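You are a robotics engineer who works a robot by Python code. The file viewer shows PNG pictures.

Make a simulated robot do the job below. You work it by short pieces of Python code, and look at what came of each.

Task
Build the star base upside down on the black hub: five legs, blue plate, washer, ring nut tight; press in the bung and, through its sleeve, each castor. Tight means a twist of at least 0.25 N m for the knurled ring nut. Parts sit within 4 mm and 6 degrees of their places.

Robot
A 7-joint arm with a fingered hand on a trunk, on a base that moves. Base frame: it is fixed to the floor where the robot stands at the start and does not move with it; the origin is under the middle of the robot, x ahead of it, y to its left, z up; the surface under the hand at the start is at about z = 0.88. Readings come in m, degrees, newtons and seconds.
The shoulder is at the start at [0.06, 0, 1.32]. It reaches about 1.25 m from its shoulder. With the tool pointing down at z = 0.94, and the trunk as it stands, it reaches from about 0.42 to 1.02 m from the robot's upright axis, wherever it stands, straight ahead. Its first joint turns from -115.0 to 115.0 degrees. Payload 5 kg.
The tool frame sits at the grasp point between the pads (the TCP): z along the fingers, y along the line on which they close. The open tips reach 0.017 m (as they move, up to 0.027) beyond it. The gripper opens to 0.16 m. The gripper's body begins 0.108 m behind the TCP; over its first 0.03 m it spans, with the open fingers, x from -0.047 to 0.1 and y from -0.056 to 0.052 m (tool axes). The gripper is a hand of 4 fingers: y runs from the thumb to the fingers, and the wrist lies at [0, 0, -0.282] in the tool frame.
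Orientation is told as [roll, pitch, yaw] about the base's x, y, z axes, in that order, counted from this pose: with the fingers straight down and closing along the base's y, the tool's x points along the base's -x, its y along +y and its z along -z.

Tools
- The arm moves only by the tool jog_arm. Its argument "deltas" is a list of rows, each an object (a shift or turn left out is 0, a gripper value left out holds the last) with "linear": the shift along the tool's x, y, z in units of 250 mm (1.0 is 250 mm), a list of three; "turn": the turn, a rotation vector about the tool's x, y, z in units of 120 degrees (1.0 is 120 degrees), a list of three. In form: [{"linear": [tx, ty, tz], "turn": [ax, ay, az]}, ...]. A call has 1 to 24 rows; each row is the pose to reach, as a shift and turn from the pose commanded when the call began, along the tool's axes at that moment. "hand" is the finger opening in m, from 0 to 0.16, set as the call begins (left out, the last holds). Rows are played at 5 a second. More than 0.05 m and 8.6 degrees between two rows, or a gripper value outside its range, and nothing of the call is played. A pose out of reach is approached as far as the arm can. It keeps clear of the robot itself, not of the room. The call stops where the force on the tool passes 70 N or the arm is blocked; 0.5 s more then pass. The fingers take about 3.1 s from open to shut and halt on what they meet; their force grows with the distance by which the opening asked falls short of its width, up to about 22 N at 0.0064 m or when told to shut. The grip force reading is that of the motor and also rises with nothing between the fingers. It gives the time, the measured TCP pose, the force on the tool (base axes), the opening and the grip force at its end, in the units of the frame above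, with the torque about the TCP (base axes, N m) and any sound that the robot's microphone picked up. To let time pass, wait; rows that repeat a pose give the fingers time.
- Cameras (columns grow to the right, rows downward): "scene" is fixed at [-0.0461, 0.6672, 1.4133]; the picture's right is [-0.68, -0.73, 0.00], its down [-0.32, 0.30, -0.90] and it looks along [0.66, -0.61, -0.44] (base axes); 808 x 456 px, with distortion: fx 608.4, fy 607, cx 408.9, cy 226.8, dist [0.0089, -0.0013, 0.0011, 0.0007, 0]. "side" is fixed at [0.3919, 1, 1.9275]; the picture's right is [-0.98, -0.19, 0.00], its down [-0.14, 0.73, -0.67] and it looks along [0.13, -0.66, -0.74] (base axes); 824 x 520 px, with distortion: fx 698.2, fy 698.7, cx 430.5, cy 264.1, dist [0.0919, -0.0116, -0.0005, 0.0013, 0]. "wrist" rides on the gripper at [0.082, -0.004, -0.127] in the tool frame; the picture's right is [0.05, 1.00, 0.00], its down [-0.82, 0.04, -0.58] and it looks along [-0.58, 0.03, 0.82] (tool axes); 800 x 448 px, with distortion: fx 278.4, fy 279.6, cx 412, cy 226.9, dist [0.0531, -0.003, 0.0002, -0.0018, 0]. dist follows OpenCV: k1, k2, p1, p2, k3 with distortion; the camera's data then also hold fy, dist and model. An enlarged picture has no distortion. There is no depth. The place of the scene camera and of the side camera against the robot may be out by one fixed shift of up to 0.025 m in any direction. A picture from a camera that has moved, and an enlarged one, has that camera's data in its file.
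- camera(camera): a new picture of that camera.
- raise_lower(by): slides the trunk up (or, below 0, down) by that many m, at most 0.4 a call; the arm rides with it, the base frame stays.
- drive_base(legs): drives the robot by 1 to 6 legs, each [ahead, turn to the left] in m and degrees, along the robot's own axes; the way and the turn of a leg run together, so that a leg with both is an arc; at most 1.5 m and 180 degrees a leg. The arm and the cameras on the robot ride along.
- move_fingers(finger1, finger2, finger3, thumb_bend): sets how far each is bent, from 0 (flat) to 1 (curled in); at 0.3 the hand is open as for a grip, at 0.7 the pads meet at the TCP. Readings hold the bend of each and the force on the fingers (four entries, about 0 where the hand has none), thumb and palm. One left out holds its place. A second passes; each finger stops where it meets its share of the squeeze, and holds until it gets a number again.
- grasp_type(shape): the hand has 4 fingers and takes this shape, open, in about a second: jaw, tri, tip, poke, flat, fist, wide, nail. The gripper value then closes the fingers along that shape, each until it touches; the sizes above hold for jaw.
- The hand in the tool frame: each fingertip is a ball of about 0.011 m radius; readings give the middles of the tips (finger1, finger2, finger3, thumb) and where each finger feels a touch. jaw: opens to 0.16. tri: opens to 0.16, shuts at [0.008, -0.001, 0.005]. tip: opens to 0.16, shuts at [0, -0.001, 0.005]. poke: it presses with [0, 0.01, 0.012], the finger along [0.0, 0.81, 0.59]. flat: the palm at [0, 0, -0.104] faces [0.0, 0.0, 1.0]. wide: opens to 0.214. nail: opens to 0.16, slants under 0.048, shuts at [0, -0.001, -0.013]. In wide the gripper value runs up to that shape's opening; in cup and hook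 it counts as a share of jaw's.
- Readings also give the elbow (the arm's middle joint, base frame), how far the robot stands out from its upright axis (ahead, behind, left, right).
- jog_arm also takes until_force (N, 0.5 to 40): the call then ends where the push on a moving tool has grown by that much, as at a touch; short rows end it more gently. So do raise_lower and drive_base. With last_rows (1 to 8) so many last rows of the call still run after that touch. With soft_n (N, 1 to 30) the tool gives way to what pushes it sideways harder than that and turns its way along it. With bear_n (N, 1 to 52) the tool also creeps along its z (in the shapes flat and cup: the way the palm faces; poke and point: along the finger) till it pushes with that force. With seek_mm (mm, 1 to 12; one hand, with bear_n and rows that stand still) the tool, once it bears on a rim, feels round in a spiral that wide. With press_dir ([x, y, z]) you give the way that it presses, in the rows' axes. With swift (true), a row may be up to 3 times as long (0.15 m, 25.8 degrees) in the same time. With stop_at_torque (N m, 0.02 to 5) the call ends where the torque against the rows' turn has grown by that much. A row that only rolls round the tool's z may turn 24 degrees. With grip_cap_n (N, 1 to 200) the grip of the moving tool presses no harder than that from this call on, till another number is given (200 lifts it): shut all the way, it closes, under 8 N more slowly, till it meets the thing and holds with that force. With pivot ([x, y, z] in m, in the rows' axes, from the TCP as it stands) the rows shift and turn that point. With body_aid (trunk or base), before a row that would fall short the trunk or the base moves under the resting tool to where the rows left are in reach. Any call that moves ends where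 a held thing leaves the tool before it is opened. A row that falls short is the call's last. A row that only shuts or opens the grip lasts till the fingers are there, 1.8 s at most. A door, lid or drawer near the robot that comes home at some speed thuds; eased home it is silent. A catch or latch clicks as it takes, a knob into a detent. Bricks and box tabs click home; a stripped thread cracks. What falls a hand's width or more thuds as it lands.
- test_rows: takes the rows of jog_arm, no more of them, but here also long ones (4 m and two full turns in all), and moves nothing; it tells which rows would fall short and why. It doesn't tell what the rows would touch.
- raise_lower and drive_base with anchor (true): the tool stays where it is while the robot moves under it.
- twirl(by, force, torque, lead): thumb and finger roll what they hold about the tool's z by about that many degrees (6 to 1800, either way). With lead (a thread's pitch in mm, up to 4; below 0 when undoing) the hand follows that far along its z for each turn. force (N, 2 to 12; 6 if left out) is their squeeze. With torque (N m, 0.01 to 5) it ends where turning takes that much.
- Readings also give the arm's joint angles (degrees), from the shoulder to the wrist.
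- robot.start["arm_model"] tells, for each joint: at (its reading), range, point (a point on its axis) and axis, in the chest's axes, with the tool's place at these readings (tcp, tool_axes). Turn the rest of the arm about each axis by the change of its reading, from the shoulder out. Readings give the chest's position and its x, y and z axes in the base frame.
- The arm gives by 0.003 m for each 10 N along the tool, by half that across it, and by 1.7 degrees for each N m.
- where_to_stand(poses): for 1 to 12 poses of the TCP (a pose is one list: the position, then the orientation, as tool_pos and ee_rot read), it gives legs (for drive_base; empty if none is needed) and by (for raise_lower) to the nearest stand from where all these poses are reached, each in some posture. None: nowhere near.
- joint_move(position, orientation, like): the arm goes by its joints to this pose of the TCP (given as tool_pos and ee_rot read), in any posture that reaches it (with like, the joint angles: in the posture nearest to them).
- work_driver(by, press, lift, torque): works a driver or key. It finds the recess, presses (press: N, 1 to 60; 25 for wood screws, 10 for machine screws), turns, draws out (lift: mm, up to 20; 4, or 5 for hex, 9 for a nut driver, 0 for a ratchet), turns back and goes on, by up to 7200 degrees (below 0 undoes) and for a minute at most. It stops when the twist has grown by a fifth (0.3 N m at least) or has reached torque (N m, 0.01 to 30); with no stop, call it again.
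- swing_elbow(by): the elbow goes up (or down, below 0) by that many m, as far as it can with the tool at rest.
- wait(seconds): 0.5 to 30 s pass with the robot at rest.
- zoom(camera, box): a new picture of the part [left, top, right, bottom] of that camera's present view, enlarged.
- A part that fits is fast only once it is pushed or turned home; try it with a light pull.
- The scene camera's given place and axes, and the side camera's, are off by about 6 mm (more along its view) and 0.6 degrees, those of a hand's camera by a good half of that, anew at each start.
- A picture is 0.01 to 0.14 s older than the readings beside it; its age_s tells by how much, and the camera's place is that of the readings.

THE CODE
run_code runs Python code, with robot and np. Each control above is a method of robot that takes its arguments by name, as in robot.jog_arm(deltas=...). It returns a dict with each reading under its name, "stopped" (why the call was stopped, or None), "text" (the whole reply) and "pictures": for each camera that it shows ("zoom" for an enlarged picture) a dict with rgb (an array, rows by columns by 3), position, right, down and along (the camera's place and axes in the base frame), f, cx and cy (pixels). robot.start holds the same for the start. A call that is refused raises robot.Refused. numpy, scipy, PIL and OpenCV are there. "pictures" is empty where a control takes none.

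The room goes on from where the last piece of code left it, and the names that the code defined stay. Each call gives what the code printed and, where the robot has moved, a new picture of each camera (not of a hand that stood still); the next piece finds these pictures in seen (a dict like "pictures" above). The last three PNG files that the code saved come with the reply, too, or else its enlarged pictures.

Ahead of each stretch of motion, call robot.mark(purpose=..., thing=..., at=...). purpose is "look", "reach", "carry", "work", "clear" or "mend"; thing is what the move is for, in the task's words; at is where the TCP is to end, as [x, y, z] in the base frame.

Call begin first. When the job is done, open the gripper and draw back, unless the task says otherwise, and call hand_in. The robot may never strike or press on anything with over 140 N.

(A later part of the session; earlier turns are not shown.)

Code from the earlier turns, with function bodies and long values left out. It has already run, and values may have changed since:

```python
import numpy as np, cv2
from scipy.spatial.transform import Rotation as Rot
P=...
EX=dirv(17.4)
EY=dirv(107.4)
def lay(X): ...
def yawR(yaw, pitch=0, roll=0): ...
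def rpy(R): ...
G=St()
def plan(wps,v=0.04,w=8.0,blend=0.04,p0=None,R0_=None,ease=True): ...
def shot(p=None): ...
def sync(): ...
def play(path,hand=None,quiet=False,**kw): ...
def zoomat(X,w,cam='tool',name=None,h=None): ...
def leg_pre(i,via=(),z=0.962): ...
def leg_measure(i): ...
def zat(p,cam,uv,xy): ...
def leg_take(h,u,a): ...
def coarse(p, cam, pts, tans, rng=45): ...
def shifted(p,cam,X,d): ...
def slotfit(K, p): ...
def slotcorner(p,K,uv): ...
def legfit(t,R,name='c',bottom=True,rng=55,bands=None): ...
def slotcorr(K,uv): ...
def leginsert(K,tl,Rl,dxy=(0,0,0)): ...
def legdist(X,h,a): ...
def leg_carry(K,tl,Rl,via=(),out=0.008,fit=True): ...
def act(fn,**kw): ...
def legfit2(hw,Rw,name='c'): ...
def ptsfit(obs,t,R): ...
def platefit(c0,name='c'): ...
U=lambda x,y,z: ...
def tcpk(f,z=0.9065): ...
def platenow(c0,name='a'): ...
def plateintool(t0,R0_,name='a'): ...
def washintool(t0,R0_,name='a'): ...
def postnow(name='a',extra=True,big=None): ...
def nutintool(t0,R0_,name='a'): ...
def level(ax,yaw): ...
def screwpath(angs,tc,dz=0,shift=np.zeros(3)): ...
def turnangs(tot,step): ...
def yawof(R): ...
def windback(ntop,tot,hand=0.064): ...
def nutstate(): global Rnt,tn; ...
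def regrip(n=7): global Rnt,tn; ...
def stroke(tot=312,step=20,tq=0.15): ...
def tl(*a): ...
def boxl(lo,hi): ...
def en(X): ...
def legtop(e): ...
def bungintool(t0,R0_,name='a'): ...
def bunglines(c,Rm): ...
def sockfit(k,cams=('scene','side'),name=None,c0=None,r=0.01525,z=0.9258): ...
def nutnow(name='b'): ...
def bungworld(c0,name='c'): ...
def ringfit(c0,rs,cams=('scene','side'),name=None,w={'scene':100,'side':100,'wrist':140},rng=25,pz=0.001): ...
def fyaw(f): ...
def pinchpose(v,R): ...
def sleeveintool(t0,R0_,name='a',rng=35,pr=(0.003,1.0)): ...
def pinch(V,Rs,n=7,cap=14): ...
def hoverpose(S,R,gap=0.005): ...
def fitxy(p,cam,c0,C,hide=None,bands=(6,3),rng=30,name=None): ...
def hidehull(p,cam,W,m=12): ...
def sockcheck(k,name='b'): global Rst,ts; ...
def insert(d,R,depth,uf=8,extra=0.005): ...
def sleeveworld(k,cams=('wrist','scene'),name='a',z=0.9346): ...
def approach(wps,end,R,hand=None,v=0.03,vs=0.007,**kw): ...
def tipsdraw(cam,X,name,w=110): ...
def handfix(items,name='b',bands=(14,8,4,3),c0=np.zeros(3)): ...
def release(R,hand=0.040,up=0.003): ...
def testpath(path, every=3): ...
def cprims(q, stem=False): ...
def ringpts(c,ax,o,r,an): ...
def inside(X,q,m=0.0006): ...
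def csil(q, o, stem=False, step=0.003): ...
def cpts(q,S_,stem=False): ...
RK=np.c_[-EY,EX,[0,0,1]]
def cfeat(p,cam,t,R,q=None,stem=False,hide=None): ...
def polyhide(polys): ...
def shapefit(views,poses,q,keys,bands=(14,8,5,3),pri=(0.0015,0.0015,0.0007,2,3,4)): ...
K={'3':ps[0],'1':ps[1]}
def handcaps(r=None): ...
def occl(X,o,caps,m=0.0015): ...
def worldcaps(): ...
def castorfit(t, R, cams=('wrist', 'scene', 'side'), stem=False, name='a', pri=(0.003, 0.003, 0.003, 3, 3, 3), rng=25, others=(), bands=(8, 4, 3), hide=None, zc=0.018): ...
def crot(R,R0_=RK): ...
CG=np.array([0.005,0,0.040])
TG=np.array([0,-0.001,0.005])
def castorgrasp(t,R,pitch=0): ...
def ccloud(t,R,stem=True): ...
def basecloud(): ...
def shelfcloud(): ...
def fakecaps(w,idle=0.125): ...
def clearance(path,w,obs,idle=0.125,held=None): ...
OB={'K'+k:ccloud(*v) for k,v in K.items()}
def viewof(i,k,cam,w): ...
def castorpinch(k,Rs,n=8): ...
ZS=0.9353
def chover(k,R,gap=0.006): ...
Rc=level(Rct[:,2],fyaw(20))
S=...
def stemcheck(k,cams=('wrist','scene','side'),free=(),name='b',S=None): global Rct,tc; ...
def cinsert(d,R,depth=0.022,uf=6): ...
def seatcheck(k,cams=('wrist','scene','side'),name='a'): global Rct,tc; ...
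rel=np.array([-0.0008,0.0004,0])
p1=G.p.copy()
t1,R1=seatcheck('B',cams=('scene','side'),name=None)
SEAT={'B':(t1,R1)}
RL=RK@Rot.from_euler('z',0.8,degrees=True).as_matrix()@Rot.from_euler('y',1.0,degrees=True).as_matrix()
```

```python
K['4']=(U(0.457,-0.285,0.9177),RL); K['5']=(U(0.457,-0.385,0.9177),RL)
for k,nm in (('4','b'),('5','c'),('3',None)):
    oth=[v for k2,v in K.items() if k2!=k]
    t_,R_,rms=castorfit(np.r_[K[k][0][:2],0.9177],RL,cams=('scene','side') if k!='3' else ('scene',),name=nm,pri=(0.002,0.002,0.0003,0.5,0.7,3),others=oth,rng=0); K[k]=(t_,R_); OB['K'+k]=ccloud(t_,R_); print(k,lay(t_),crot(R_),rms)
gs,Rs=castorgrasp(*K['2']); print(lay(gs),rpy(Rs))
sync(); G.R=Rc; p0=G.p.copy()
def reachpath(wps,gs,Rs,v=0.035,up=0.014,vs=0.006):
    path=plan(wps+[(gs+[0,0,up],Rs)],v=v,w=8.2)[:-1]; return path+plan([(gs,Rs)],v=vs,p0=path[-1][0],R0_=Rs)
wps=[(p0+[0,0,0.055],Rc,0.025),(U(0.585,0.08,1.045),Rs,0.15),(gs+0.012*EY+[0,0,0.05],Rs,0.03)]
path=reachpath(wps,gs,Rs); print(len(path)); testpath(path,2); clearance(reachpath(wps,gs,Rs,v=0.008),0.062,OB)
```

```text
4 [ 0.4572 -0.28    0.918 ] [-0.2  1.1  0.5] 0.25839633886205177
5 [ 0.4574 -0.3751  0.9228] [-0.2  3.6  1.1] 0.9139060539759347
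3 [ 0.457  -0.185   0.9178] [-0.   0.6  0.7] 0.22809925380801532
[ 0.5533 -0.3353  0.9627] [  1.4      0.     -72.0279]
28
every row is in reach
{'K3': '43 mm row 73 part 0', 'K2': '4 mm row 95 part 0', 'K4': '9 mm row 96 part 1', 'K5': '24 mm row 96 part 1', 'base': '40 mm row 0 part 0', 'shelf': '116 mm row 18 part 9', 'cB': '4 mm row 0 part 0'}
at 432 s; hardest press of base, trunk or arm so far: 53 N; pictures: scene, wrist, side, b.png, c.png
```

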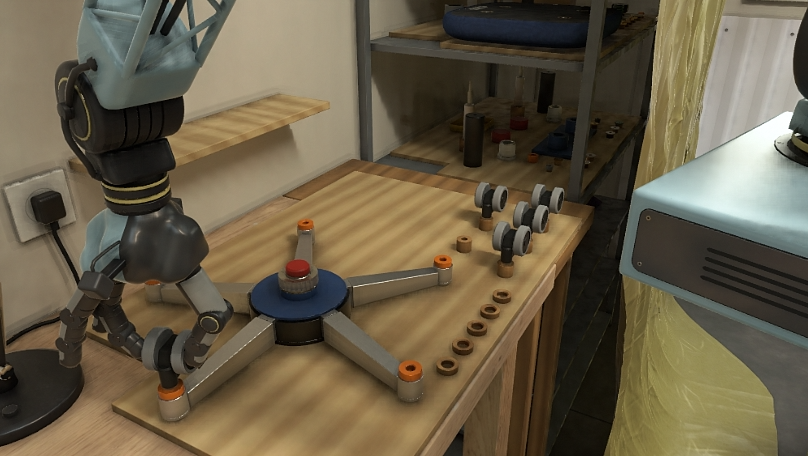

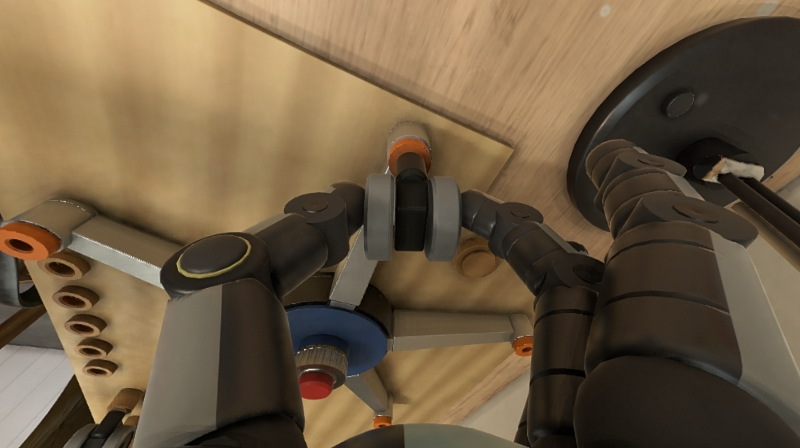

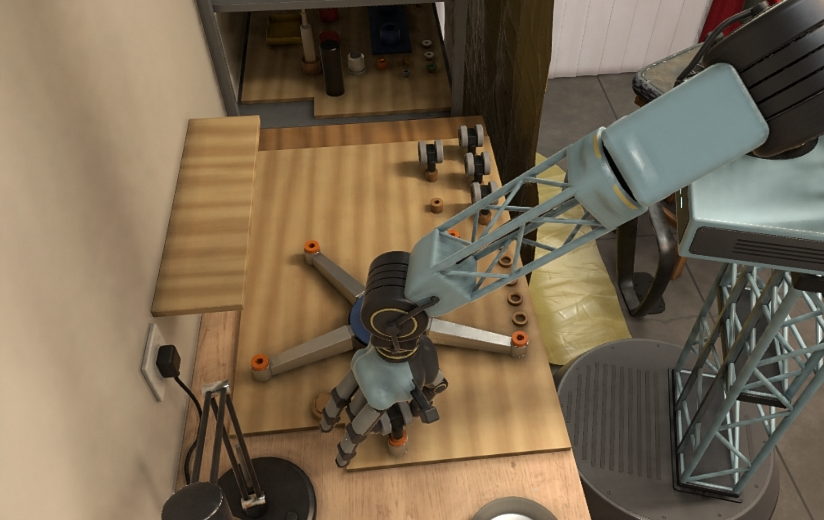

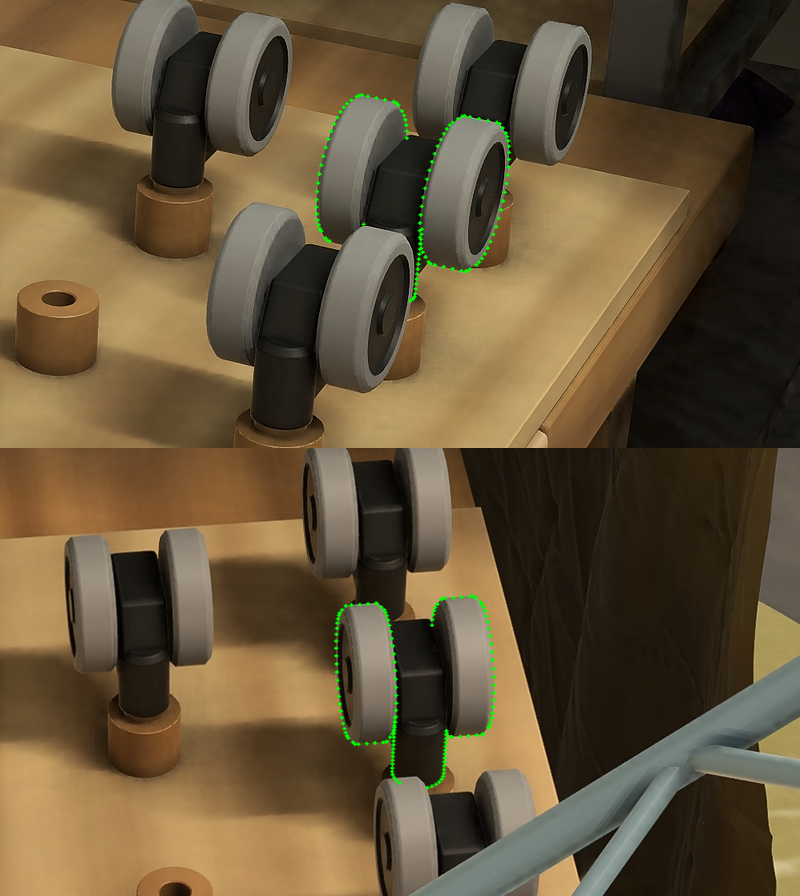

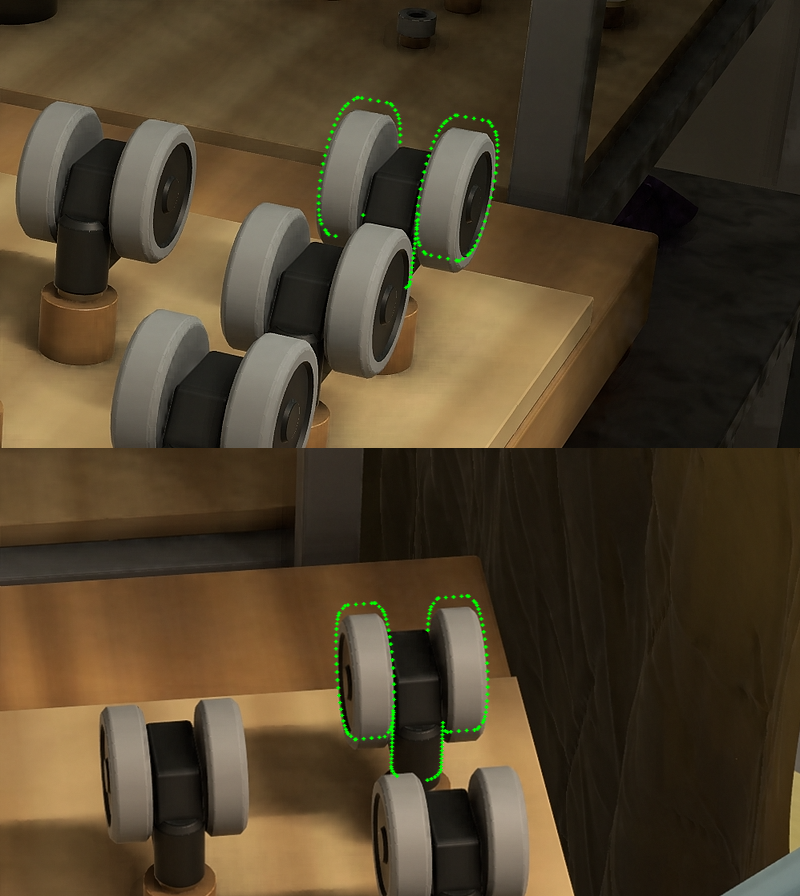

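```python
K['5']=(U(0.4574,-0.375,0.9178),RL); OB['K5']=ccloud(*K['5'])
def crelease(R,back=-0.0025):
    sync(); G.R=R; p0=G.p.copy(); robot.mark(purpose='clear',thing='castor',at=(p0+[0,0,0.05]).tolist())
    r=play([(p0,R),(p0+[0,0,back],R)],hand=0.063); return r
r=crelease(Rc); sync(); G.R=Rc; p0=G.p.copy(); print(r['fingertips'])
if r['width']>0.058:
    wps=[(p0+[0,0,0.06],Rc,0.025),(U(0.585,0.08,1.045),Rs,0.15),(gs+0.012*EY+[0,0,0.05],Rs,0.03)]
    path=reachpath(wps,gs,Rs,v=0.045,vs=0.007); print(len(path))
    robot.mark(purpose='reach',thing='castor',at=gs.tolist())
    r=play(path)
    if not r['stopped']: out=castorpinch('2',Rs)
```

```text
t 435.2 stop: None | pos [0.552, 0.4937, 0.9834] rot [2.2, -1.4, -52.3] | F [-0.2, 0.3, 0.6] T [0.01, -0.01, 0.0] | w 0.0629 grip 0.1 ff [0.1, 0.0, 0.0, 0.0, 0.0, 0.0]
   > joints allow a turn about the tool's z of: [30.0, -340.0]
   > hardest press of base, trunk or arm so far: 53 N
   > stops so far: 1
[[0.0305, 0.1223, -0.013], [-0.0002, 0.0415, 0.0056], [-0.0304, 0.1211, -0.0121], [-0.0006, -0.044, 0.0034]]
24
t 440.4 stop: None | pos [0.6318, -0.1538, 0.9604] rot [1.6, 0.3, -71.7] | F [0.7, 0.0, 0.3] T [-0.01, -0.01, 0.05] | w 0.0629 grip 0.1 ff [0.0, 0.0, 0.1, 0.0, 0.1, 0.0]
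   > joints allow a turn about the tool's z of: [80.0, -300.0]
   > hardest press of base, trunk or arm so far: 53 N
   > stops so far: 1
[ 0.5509 -0.3278  0.9172] [-0.1  2.   0.6] rms 0.26 correct [-4.9479  0.4084  1.3926]
t 442.2 stop: None | pos [0.6279, -0.1536, 0.9617] rot [1.6, 0.3, -71.7] | F [0.2, -0.3, 0.2] T [0.02, 0.06, -0.02] | w 0.0449 grip 22.2 ff [0.1, 20.2, 0.1, 0.0, 20.3, 0.0]
   > mean force: [0.12, -0.27, -0.08]
   > touch: [-, [-0.0002, 0.0255, 0.0054], -, [-0.0001, -0.0249, 0.0035]]
   > joints allow a turn about the tool's z of: [80.0, -300.0]
   > hardest press of base, trunk or arm so far: 53 N
   > stops so far: 1
[[0.0301, 0.1056, 0.0001], [-0.0002, 0.0321, 0.0062], [-0.0304, 0.1054, 0.0007], [-0.0007, -0.0342, 0.0048]]
in tool [ 0.007  -0.002   0.0442] axis [-0.0187  0.0411 -0.999 ] contact [ 0.0062 -0.0006  0.0393] rms 0.30
at 442 s; hardest press of base, trunk or arm so far: 53 N; pictures: scene, wrist, side, b.png, a.png
```

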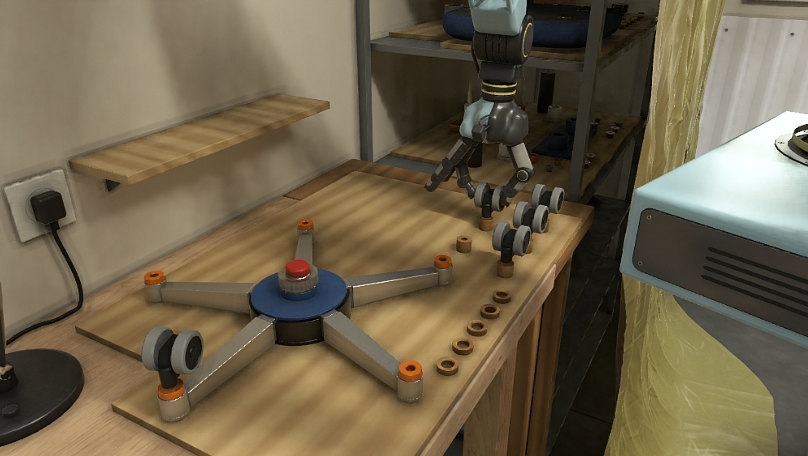

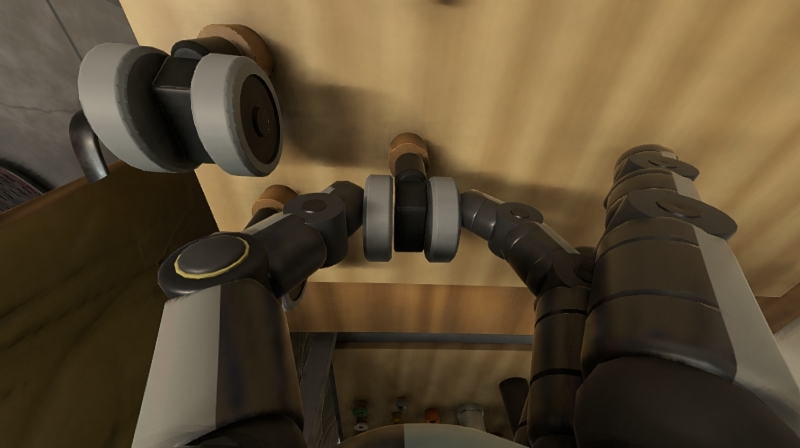

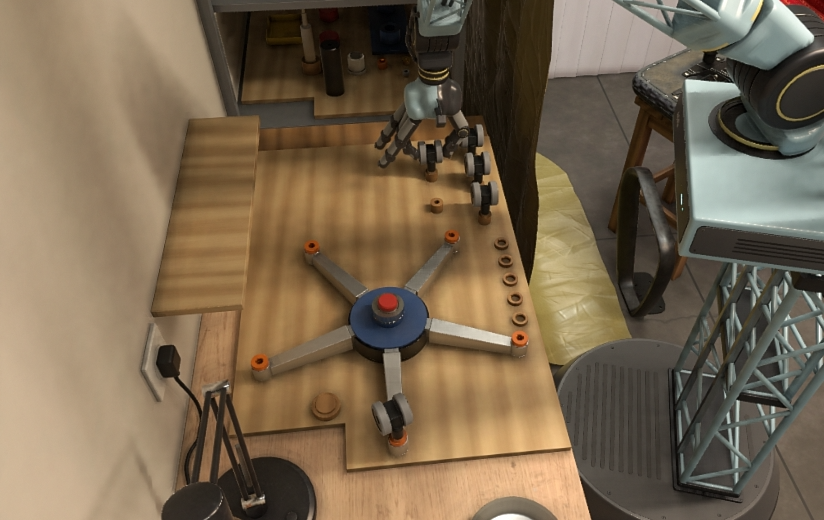

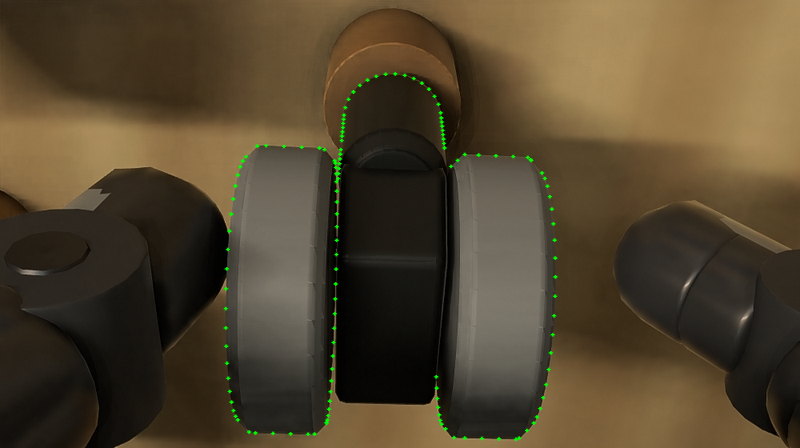

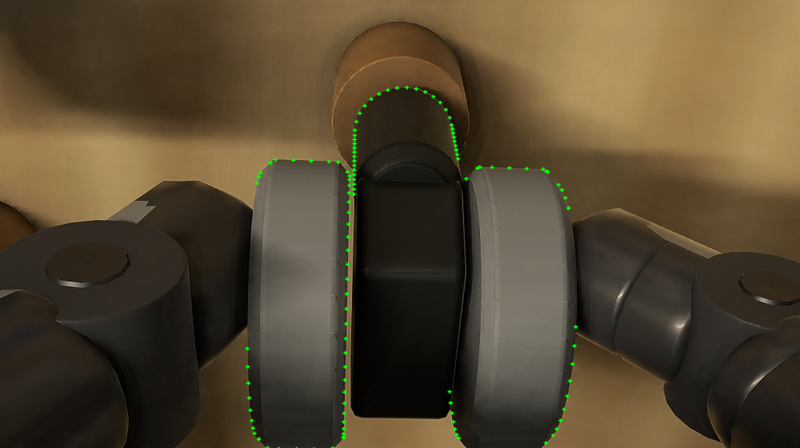

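```python
tc,Rct=out; sync(); G.R=Rs; p0=G.p.copy(); del OB['K2']; K.pop('2')
Rc=level(Rct[:,2],fyaw(30)); hp=chover('C',Rc,0.008); print(lay(hp),rpy(Rc))
def carrypath(p0,Rs,wps,v=0.04):
    path=plan([(p0+[0,0,0.028],Rs)],v=0.01,ease=True)[:-1]; return path+plan(wps,v=v,w=8.2,p0=path[-1][0],R0_=Rs)
wps=[(p0+[0,0,0.08],Rs,0.04),(U(0.535,-0.08,1.045),Rs,0.12),(hp+[0,0,0.028],Rc,0.02),(hp,Rc)]
path=carrypath(p0,Rs,wps,v=0.035); clearance(carrypath(p0,Rs,wps,v=0.01)[:-3],0.046,OB,idle=0.1,held=(tc,Rct)); print(len(path))
if testpath(path,2):
    robot.mark(purpose='carry',thing='castor',at=hp.tolist())
    r=play(path); S=np.r_[P['sC'][:2],ZS]
    d,t1,R1,qq=stemcheck('C')
```

```text
[0.4528 0.1435 1.0101] [  2.3548  -1.0732 -42.6221]
{'K3': '50 mm row 23 part held', 'K4': '14 mm row 0 part 1', 'K5': '28 mm row 0 part 1', 'base': '26 mm row 58 part held', 'shelf': '227 mm row 10 part 3', 'cB': '137 mm row 58 part 3'}
23
every row is in reach
t 447.3 stop: None | pos [0.3863, 0.273, 1.0123] rot [2.6, -0.8, -42.4] | F [-0.4, 0.8, -1.3] T [-0.01, 0.0, -0.01] | w 0.0448 grip 21.7 ff [0.0, 20.1, 0.1, 0.0, 20.0, 0.0]
   > touch: [-, [0.0002, 0.0245, 0.0062], -, [0.0, -0.0242, 0.0034]]
   > joints allow a turn about the tool's z of: [70.0, -330.0]
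   > hardest press of base, trunk or arm so far: 53 N
   > stops so far: 1
  wrist cam shift [-0.1  0.8 -0.2]
  scene cam shift [0.4 0.2 0.2]
  side cam shift [ 0.3 -0.1  0.1]
shoulder [0.3819 0.2761 0.9691] axis [ 0.0069 -0.0049  1.    ] (wrist only [ 0.0072 -0.0055  1.    ] [-0.1 -0.   0.2] ) tip to bore mm [  2.7   0.1 -11.4] shoulder to bore [  2.6   0.3 -33.8] rms 0.50 {}
at 447 s; hardest press of base, trunk or arm so far: 53 N; pictures: scene, wrist, side, b.png
```

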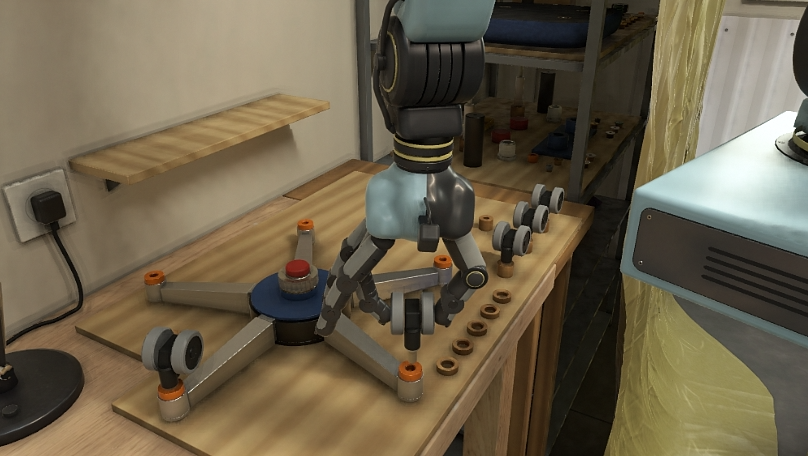

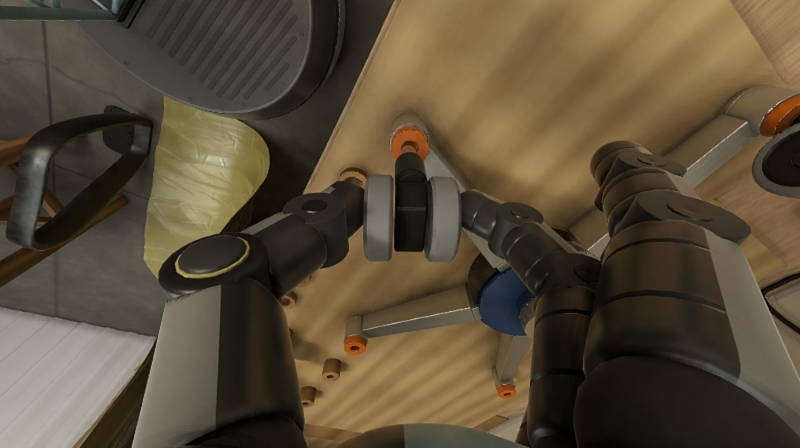

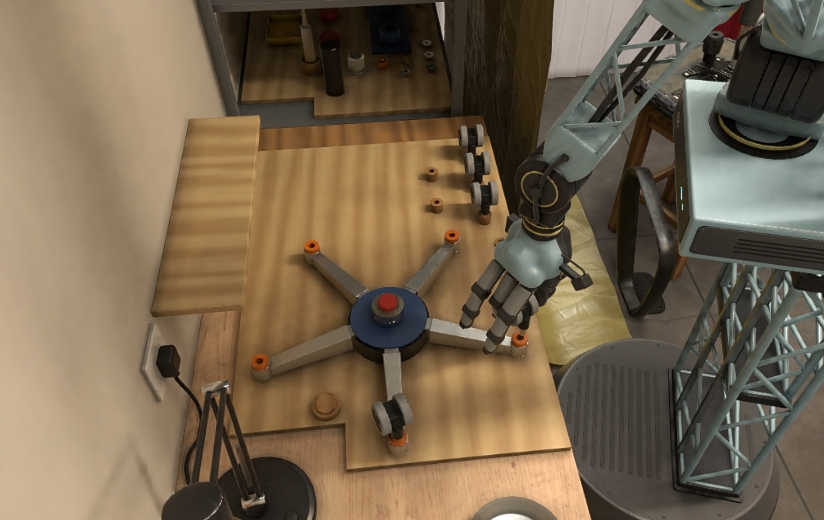

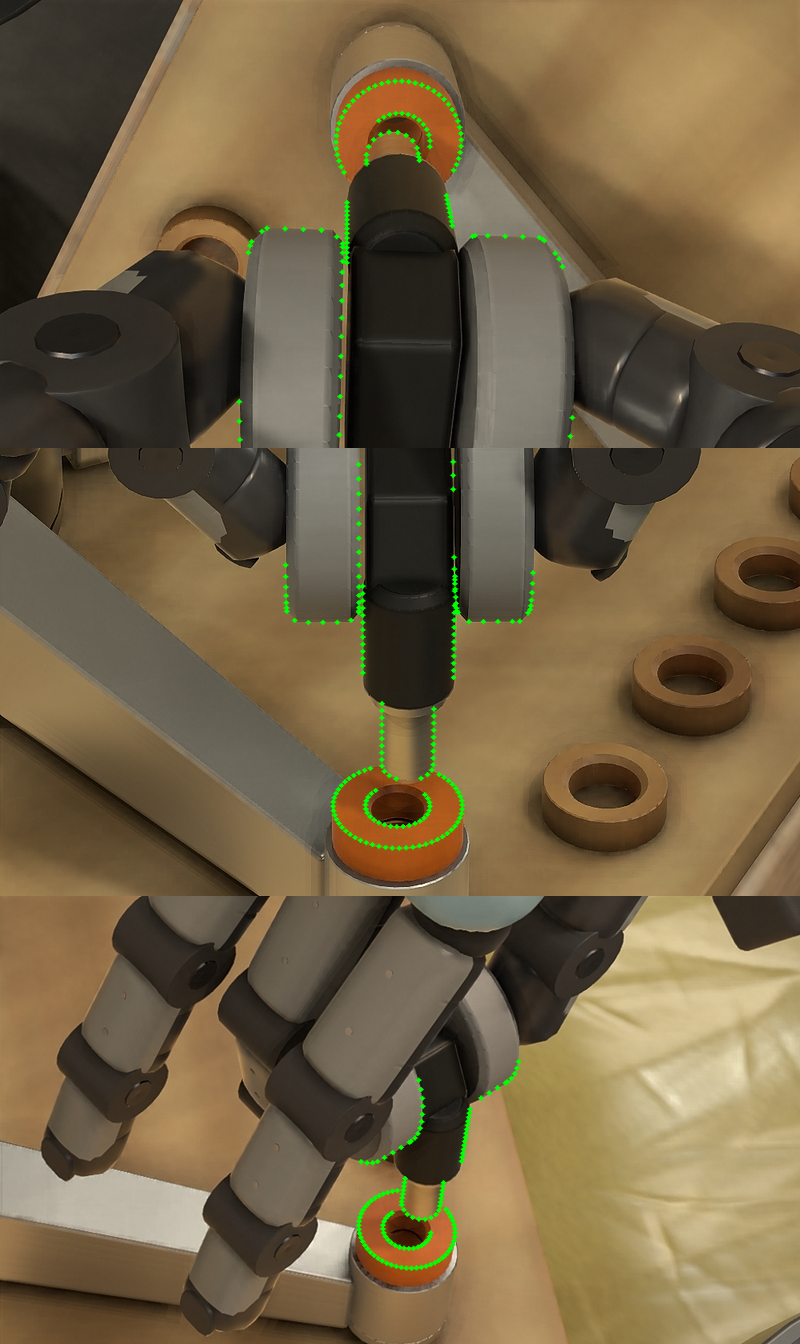

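```python
def cinsert(d,R,depth=0.029,uf=15):
    sync(); G.R=R; gap=-d[2]; zs=[]; z=0
    while z<gap+depth-1e-6:
        z+=0.003 if (z<gap-0.003 or gap+0.002<z<gap+0.013) else 0.002; zs.append(min(z,gap+depth))
    dd=np.r_[d[:2],0]; p0=G.p.copy(); nl=max(1,min(3,int(gap/0.003)-1))
    r=play([(p0+dd*min(1,(i+1)/nl)-[0,0,z],R) for i,z in enumerate(zs)],until_force=uf)
    print('stem depth %.1f mm'%(1000*(p0[2]-shot().T()[0][2]-gap))); return r
robot.mark(purpose='work',thing='castor',at=(np.array(G.r['tool_pos'])+d-[0,0,0.0185]).tolist())
r=cinsert(d,Rc)
t1,R1=seatcheck('C',cams=('scene','side'),name='a')
```

```text
t 450.7 stop: stopped in row 15: the force on the tool changed by as much as was asked; the commanded pose now lies on the row's line, as far along as the tool got | pos [0.3889, 0.273, 0.9825] rot [2.6, -0.9, -42.4] | F [-1.9, 1.2, 4.3] T [0.0, 0.01, 0.01] | w 0.0448 grip 21.6 ff [0.0, 20.8, 0.1, 0.0, 20.8, 0.0]
   > touch: [-, [-0.0006, 0.0244, 0.005], -, [0.0003, -0.0245, 0.0037]]
   > joints allow a turn about the tool's z of: [70.0, -320.0]
   > heard: snap
   > hardest press of base, trunk or arm so far: 53 N
   > stops so far: 1
   > stopped in row 15: the force on the tool changed by as much as was asked; the commanded pose now lies on the row's line, as far along as the tool got
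stem depth 18.4 mm
in tool [ 0.0069 -0.0019  0.0439] [-0.0119  0.046  -0.9989] world [0.3848 0.277  0.9393] [-0.0029  0.0013  1.    ] vs socket mm [0.2 0.6 4. ] rms 0.28
at 451 s; hardest press of base, trunk or arm so far: 53 N; pictures: scene, wrist, side, a.png
```

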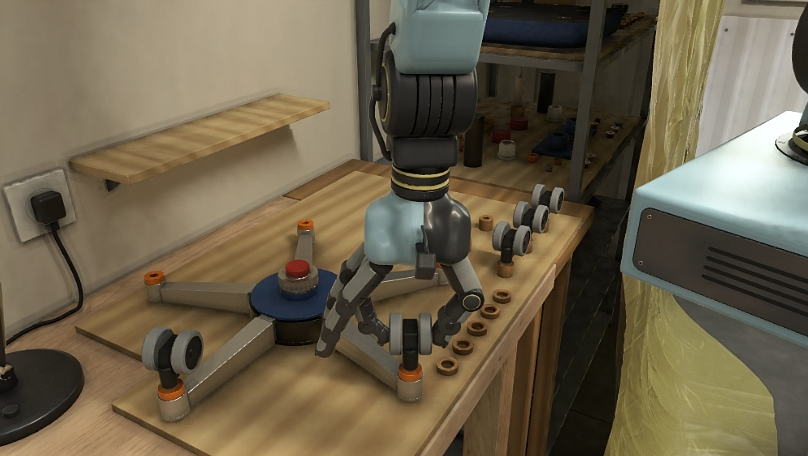

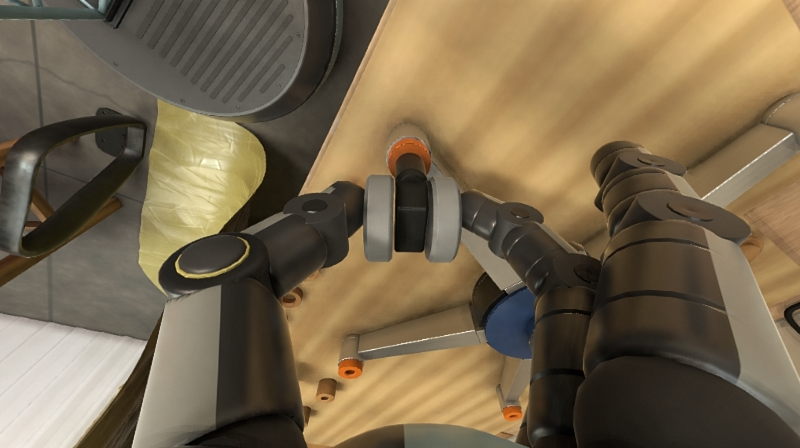

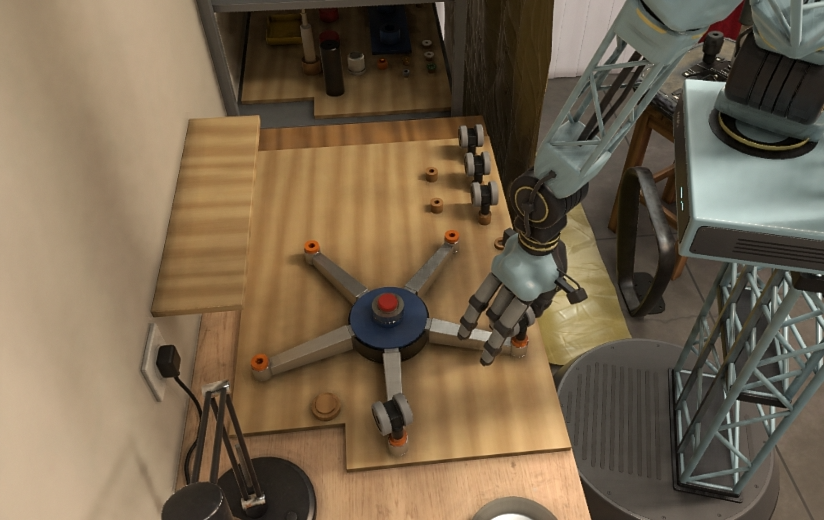

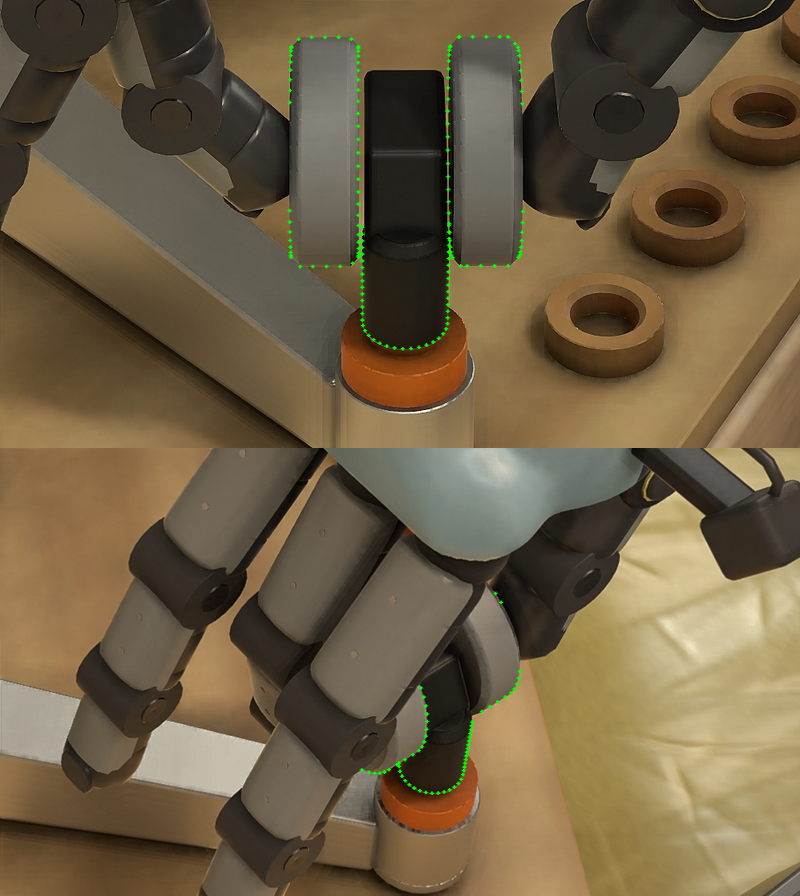

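```python
def cpull(k,R,up=0.0032):
    sync(); G.R=R; p1=G.p.copy(); robot.mark(purpose='work',thing='castor',at=p1.tolist())
    r=play([(p1+[0,0,z],R) for z in (up/3,up*2/3,up,up)]); t1,R1=seatcheck(k,cams=('scene','side'),name=None); OB['c'+k]=ccloud(t1,R1); SEAT[k]=(t1,R1); return r
r=cpull('C',Rc)
for k,fs,pts_ in (('A',(90,105,120),(-30,-36,-42,-48)),('E',(45,60,75,90),(0,-15,-22,-30))):
  for f in fs:
    for pit in pts_:
        Rg=yawR(fyaw(f),pit,-1.4); Rw_=Rot.from_euler('z',f,degrees=True).as_matrix()@RK; pa_=[]
        for z in (0.9393,0.955,0.9693):
            t_=np.r_[P['s'+k][:2],z]; pa_.append((t_+Rw_@CG-Rg@TG,Rg))
        print(k,f,pit,end=' '); clearance(pa_,0.063,{'shelf':OB['shelf'],'base':OB['base']})
```

```text
t 451.6 stop: None | pos [0.3884, 0.2744, 0.9825] rot [2.6, -0.9, -42.4] | F [-1.2, 2.1, -6.4] T [0.03, -0.03, -0.02] | w 0.0442 grip 22.4 ff [0.0, 20.1, 0.1, 0.0, 18.9, 0.0]
   > touch: [-, [0.0, 0.0248, 0.0057], -, [0.0005, -0.0261, 0.0041]]
   > joints allow a turn about the tool's z of: [70.0, -330.0]
   > hardest press of base, trunk or arm so far: 53 N
   > stops so far: 1
in tool [ 0.0071 -0.002   0.0445] [-0.0155  0.0461 -0.9988] world [0.3848 0.2769 0.9394] [-0.0024  0.0009  1.    ] vs socket mm [0.2 0.5 4.1] rms 0.28
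A 90 -30 {'shelf': '11 mm row 2 part 2', 'base': '39 mm row 0 part 0'}
A 90 -36 {'shelf': '19 mm row 2 part 2', 'base': '39 mm row 0 part 0'}
A 90 -42 {'shelf': '25 mm row 2 part 2', 'base': '39 mm row 0 part 0'}
A 90 -48 {'shelf': '32 mm row 2 part 2', 'base': '39 mm row 0 part 0'}
A 105 -30 {'shelf': '-3 mm row 2 part 2', 'base': '39 mm row 0 part 0'}
A 105 -36 {'shelf': '5 mm row 2 part 2', 'base': '39 mm row 0 part 0'}
A 105 -42 {'shelf': '12 mm row 2 part 2', 'base': '39 mm row 0 part 0'}
A 105 -48 {'shelf': '20 mm row 2 part 2', 'base': '31 mm row 0 part 14'}
A 120 -30 {'shelf': '-17 mm row 2 part 2', 'base': '39 mm row 0 part 0'}
A 120 -36 {'shelf': '-9 mm row 2 part 2', 'base': '39 mm row 0 part 0'}
A 120 -42 {'shelf': '-1 mm row 2 part 2', 'base': '39 mm row 0 part 0'}
A 120 -48 {'shelf': '7 mm row 2 part 2', 'base': '39 mm row 0 part 0'}
E 45 0 {'shelf': '-13 mm row 2 part 11', 'base': '39 mm row 0 part 0'}
E 45 -15 {'shelf': '-9 mm row 2 part 10', 'base': '39 mm row 0 part 0'}
E 45 -22 {'shelf': '-5 mm row 2 part 10', 'base': '39 mm row 0 part 0'}
E 45 -30 {'shelf': '-1 mm row 2 part 10', 'base': '39 mm row 0 part 0'}
E 60 0 {'shelf': '-7 mm row 2 part 11', 'base': '39 mm row 0 part 0'}
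E 60 -15 {'shelf': '3 mm row 2 part 10', 'base': '39 mm row 0 part 0'}
E 60 -22 {'shelf': '8 mm row 2 part 10', 'base': '39 mm row 0 part 0'}
E 60 -30 {'shelf': '13 mm row 2 part 10', 'base': '39 mm row 0 part 0'}
E 75 0 {'shelf': '8 mm row 2 part 10', 'base': '39 mm row 0 part 0'}
E 75 -15 {'shelf': '22 mm row 2 part 10', 'base': '39 mm row 0 part 0'}
E 75 -22 {'shelf': '27 mm row 2 part 10', 'base': '39 mm row 0 part 0'}
E 75 -30 {'shelf': '32 mm row 2 part 10', 'base': '39 mm row 0 part 0'}
E 90 0 {'shelf': '15 mm row 0 part 15', 'base': '39 mm row 0 part 0'}
E 90 -15 {'shelf': '45 mm row 2 part 10', 'base': '39 mm row 0 part 0'}
E 90 -22 {'shelf': '51 mm row 2 part 10', 'base': '39 mm row 0 part 0'}
E 90 -30 {'shelf': '58 mm row 2 part 10', 'base': '39 mm row 0 part 0'}
at 452 s; hardest press of base, trunk or arm so far: 53 N; pictures: scene, wrist, side, 887_zoom.png, 888_zoom.png, 889_zoom.png
```

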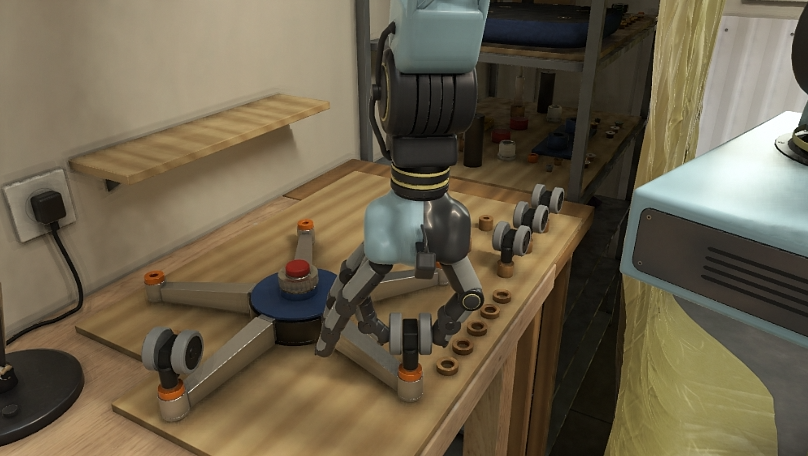

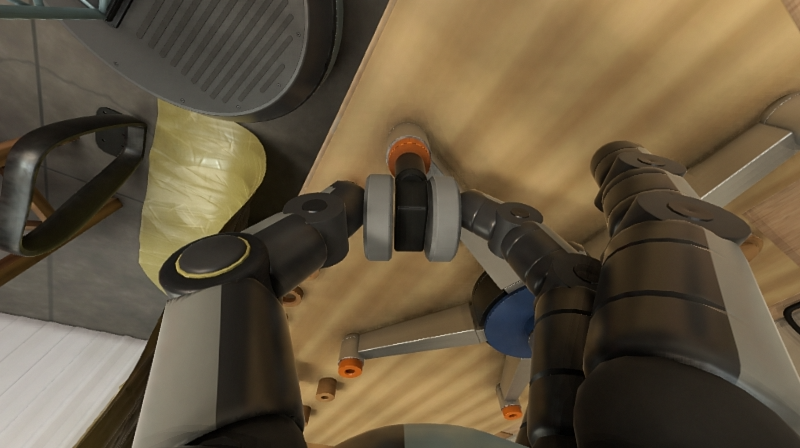

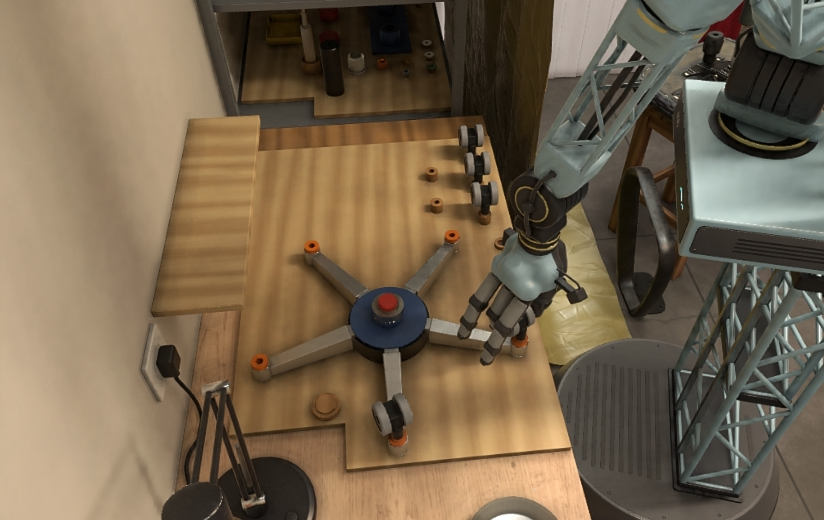

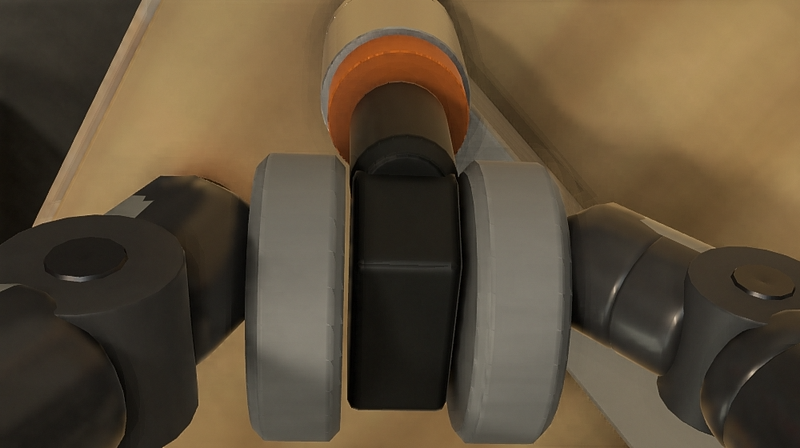

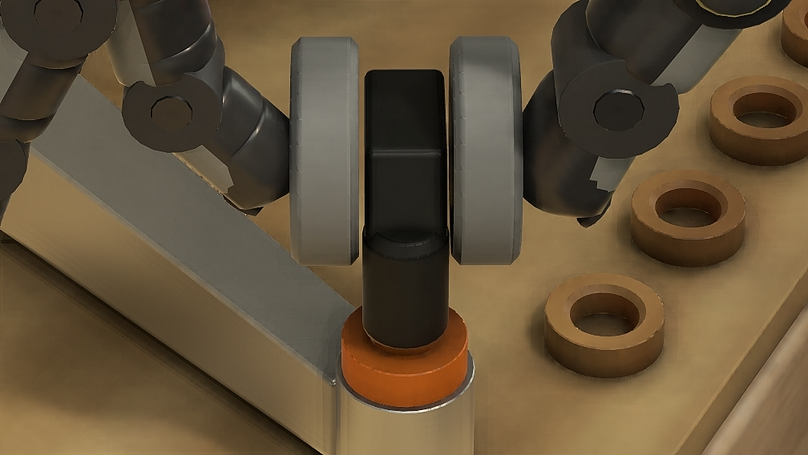

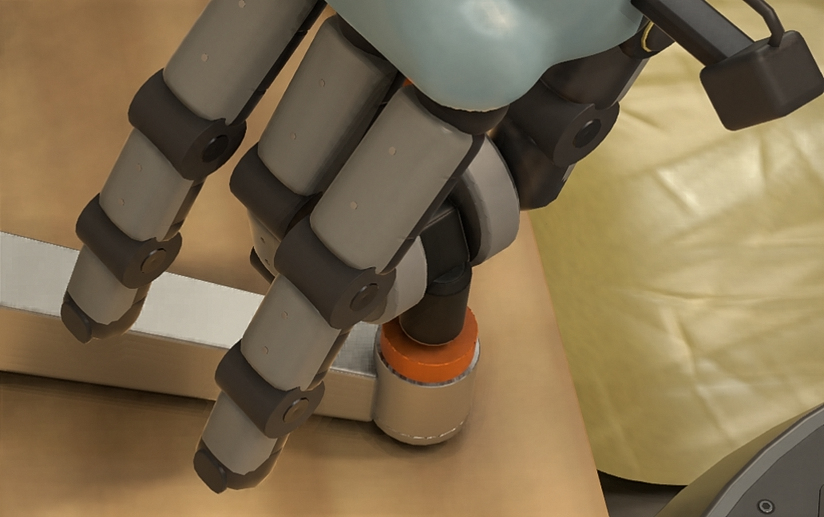

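```python
gs,Rs=castorgrasp(*K['3'],pitch=-38); print(lay(gs),rpy(Rs))
sync(); G.R=Rc; p0=G.p.copy()
Rm=yawR(fyaw(8),-22,-1.4)
def wp3(p0): return [(p0+[0,0,0.062],Rc,0.025),(U(0.457,-0.03,1.045),Rm,0.06),(gs-Rs[:,2]*0.05,Rs,0.025)]
def reachpath(wps,gs,Rs,v=0.035,up=0.014,vs=0.006):
    path=plan(wps+[(gs-Rs[:,2]*up,Rs)],v=v,w=8.2)[:-1]; return path+plan([(gs,Rs)],v=vs,p0=path[-1][0],R0_=Rs)
path=reachpath(wp3(p0),gs,Rs,v=0.03); print(len(path)); testpath(path,1); clearance(reachpath(wp3(p0),gs,Rs,v=0.008),0.070,OB)
Rc_A=yawR(fyaw(88),-38,-1.4); hpA=np.r_[P['sA'][:2],0.9673]+Rot.from_euler('z',88,degrees=True).as_matrix()@RK@CG-Rc_A@TG; print(lay(hpA))
full=plan(wp3(p0)+[(gs,Rs,0.001),(gs+[0,0,0.09],Rs),(U(0.62,-0.02,1.08),yawR(fyaw(50),-38,-1.4)),(hpA-0.07*EX+[0,0,0.025],Rc_A),(hpA,Rc_A)],v=0.06,w=12,ease=False); print(len(full)); testpath(full,1)
```

```text
[ 0.4579 -0.1873  0.9618] [  1.4    -38.     -71.9137]
21
every row is in reach
{'K3': '8 mm row 55 part 0', 'K4': '73 mm row 55 part 0', 'K5': '166 mm row 55 part 0', 'base': '33 mm row 55 part 4', 'shelf': '291 mm row 26 part 9', 'cB': '109 mm row 0 part 3', 'cC': '8 mm row 0 part 6'}
[0.8926 0.1508 1.0113]
19
every row is in reach
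at 452 s; hardest press of base, trunk or arm so far: 53 N; pictures: scene, wrist, side
```

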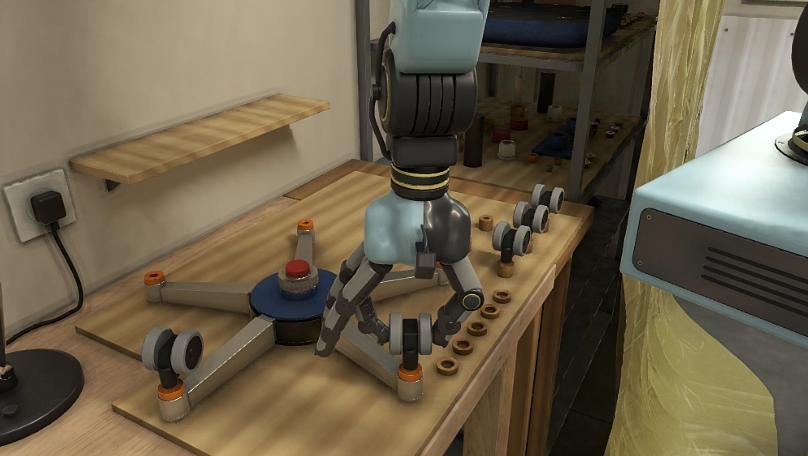

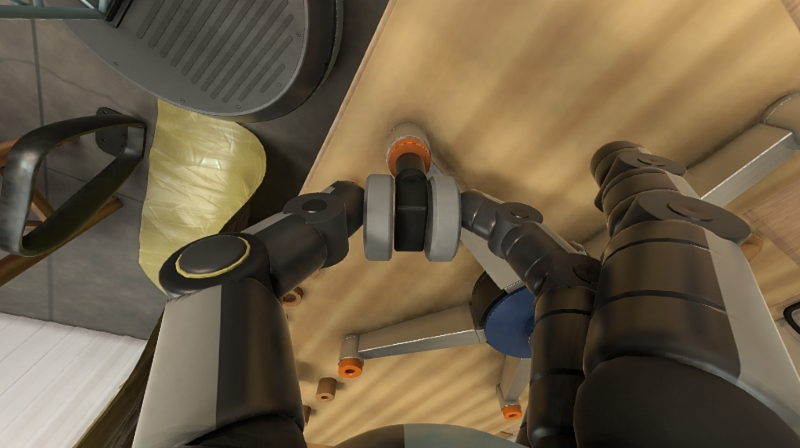

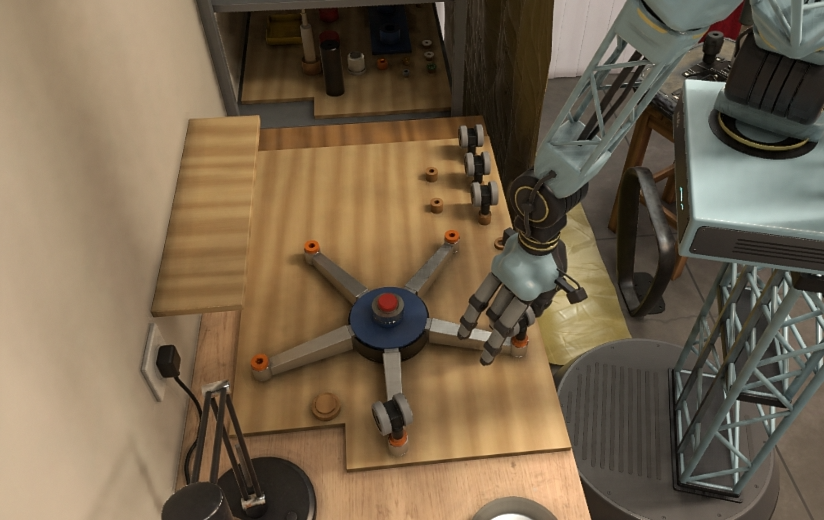

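```python
def crelease(R,back=-0.002,hand=0.070):
    sync(); G.R=R; p0=G.p.copy(); robot.mark(purpose='clear',thing='castor',at=(p0+[0,0,0.05]).tolist())
    r=play([(p0,R),(p0+[0,0,back],R)],hand=hand); return r
r=crelease(Rc); sync(); G.R=Rc; p0=G.p.copy(); out=None
if r['width']>0.058:
    path=reachpath(wp3(p0),gs,Rs,v=0.03); print(len(path))
    robot.mark(purpose='reach',thing='castor',at=gs.tolist())
    r=play(path); print(r['joint angles'],r['elbow'])
    if not r['stopped']: out=castorpinch('3',Rs,n=9)
```

```text
t 454.4 stop: None | pos [0.389, 0.2733, 0.9819] rot [2.6, -0.9, -42.4] | F [-0.6, 0.0, 0.2] T [-0.02, 0.01, -0.01] | w 0.0697 grip 0.0 ff [0.0, 0.1, 0.0, 0.0, 0.0, 0.0]
   > joints allow a turn about the tool's z of: [70.0, -330.0]
   > hardest press of base, trunk or arm so far: 53 N
   > stops so far: 1
21
t 458.9 stop: None | pos [0.4951, -0.0409, 0.9632] rot [1.9, -37.9, -71.8] | F [-0.2, 0.7, 0.3] T [-0.03, 0.02, 0.01] | w 0.07 grip 0.1 ff [0.1, 0.1, 0.1, 0.0, 0.0, 0.0]
   > joints allow a turn about the tool's z of: [70.0, -340.0]
   > hardest press of base, trunk or arm so far: 53 N
   > stops so far: 1
[-58.5, 57.3, -42.7, 139.6, -126.4, 3.1, 137.7] [0.3151, 0.3609, 1.5634]
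[ 0.4568 -0.1843  0.917 ] [-0.2  0.6  0.6] rms 0.30 correct [-2.4849 -0.1672 -2.4739]
t 461.0 stop: None | pos [0.4928, -0.0417, 0.9591] rot [1.9, -37.9, -71.8] | F [0.1, 0.8, -0.2] T [-0.02, 0.06, -0.04] | w 0.0444 grip 22.1 ff [0.0, 20.6, 0.0, 0.1, 21.0, 0.0]
   > mean force: [-0.32, -0.24, 0.09]
   > touch: [-, [-0.0001, 0.0255, 0.0062], -, [-0.0011, -0.0251, 0.0038]]
   > joints allow a turn about the tool's z of: [70.0, -340.0]
   > hardest press of base, trunk or arm so far: 53 N
   > stops so far: 1
[[0.0302, 0.0993, 0.0034], [0.001, 0.0318, 0.0066], [-0.0305, 0.0977, 0.004], [0.0001, -0.0345, 0.0045]]
in tool [ 0.0282 -0.0014  0.0305] axis [-0.6215  0.0331 -0.7827] contact [ 0.0062 -0.0007  0.0374] rms 0.29
at 461 s; hardest press of base, trunk or arm so far: 53 N; pictures: scene, wrist, side, b.png, a.png
```

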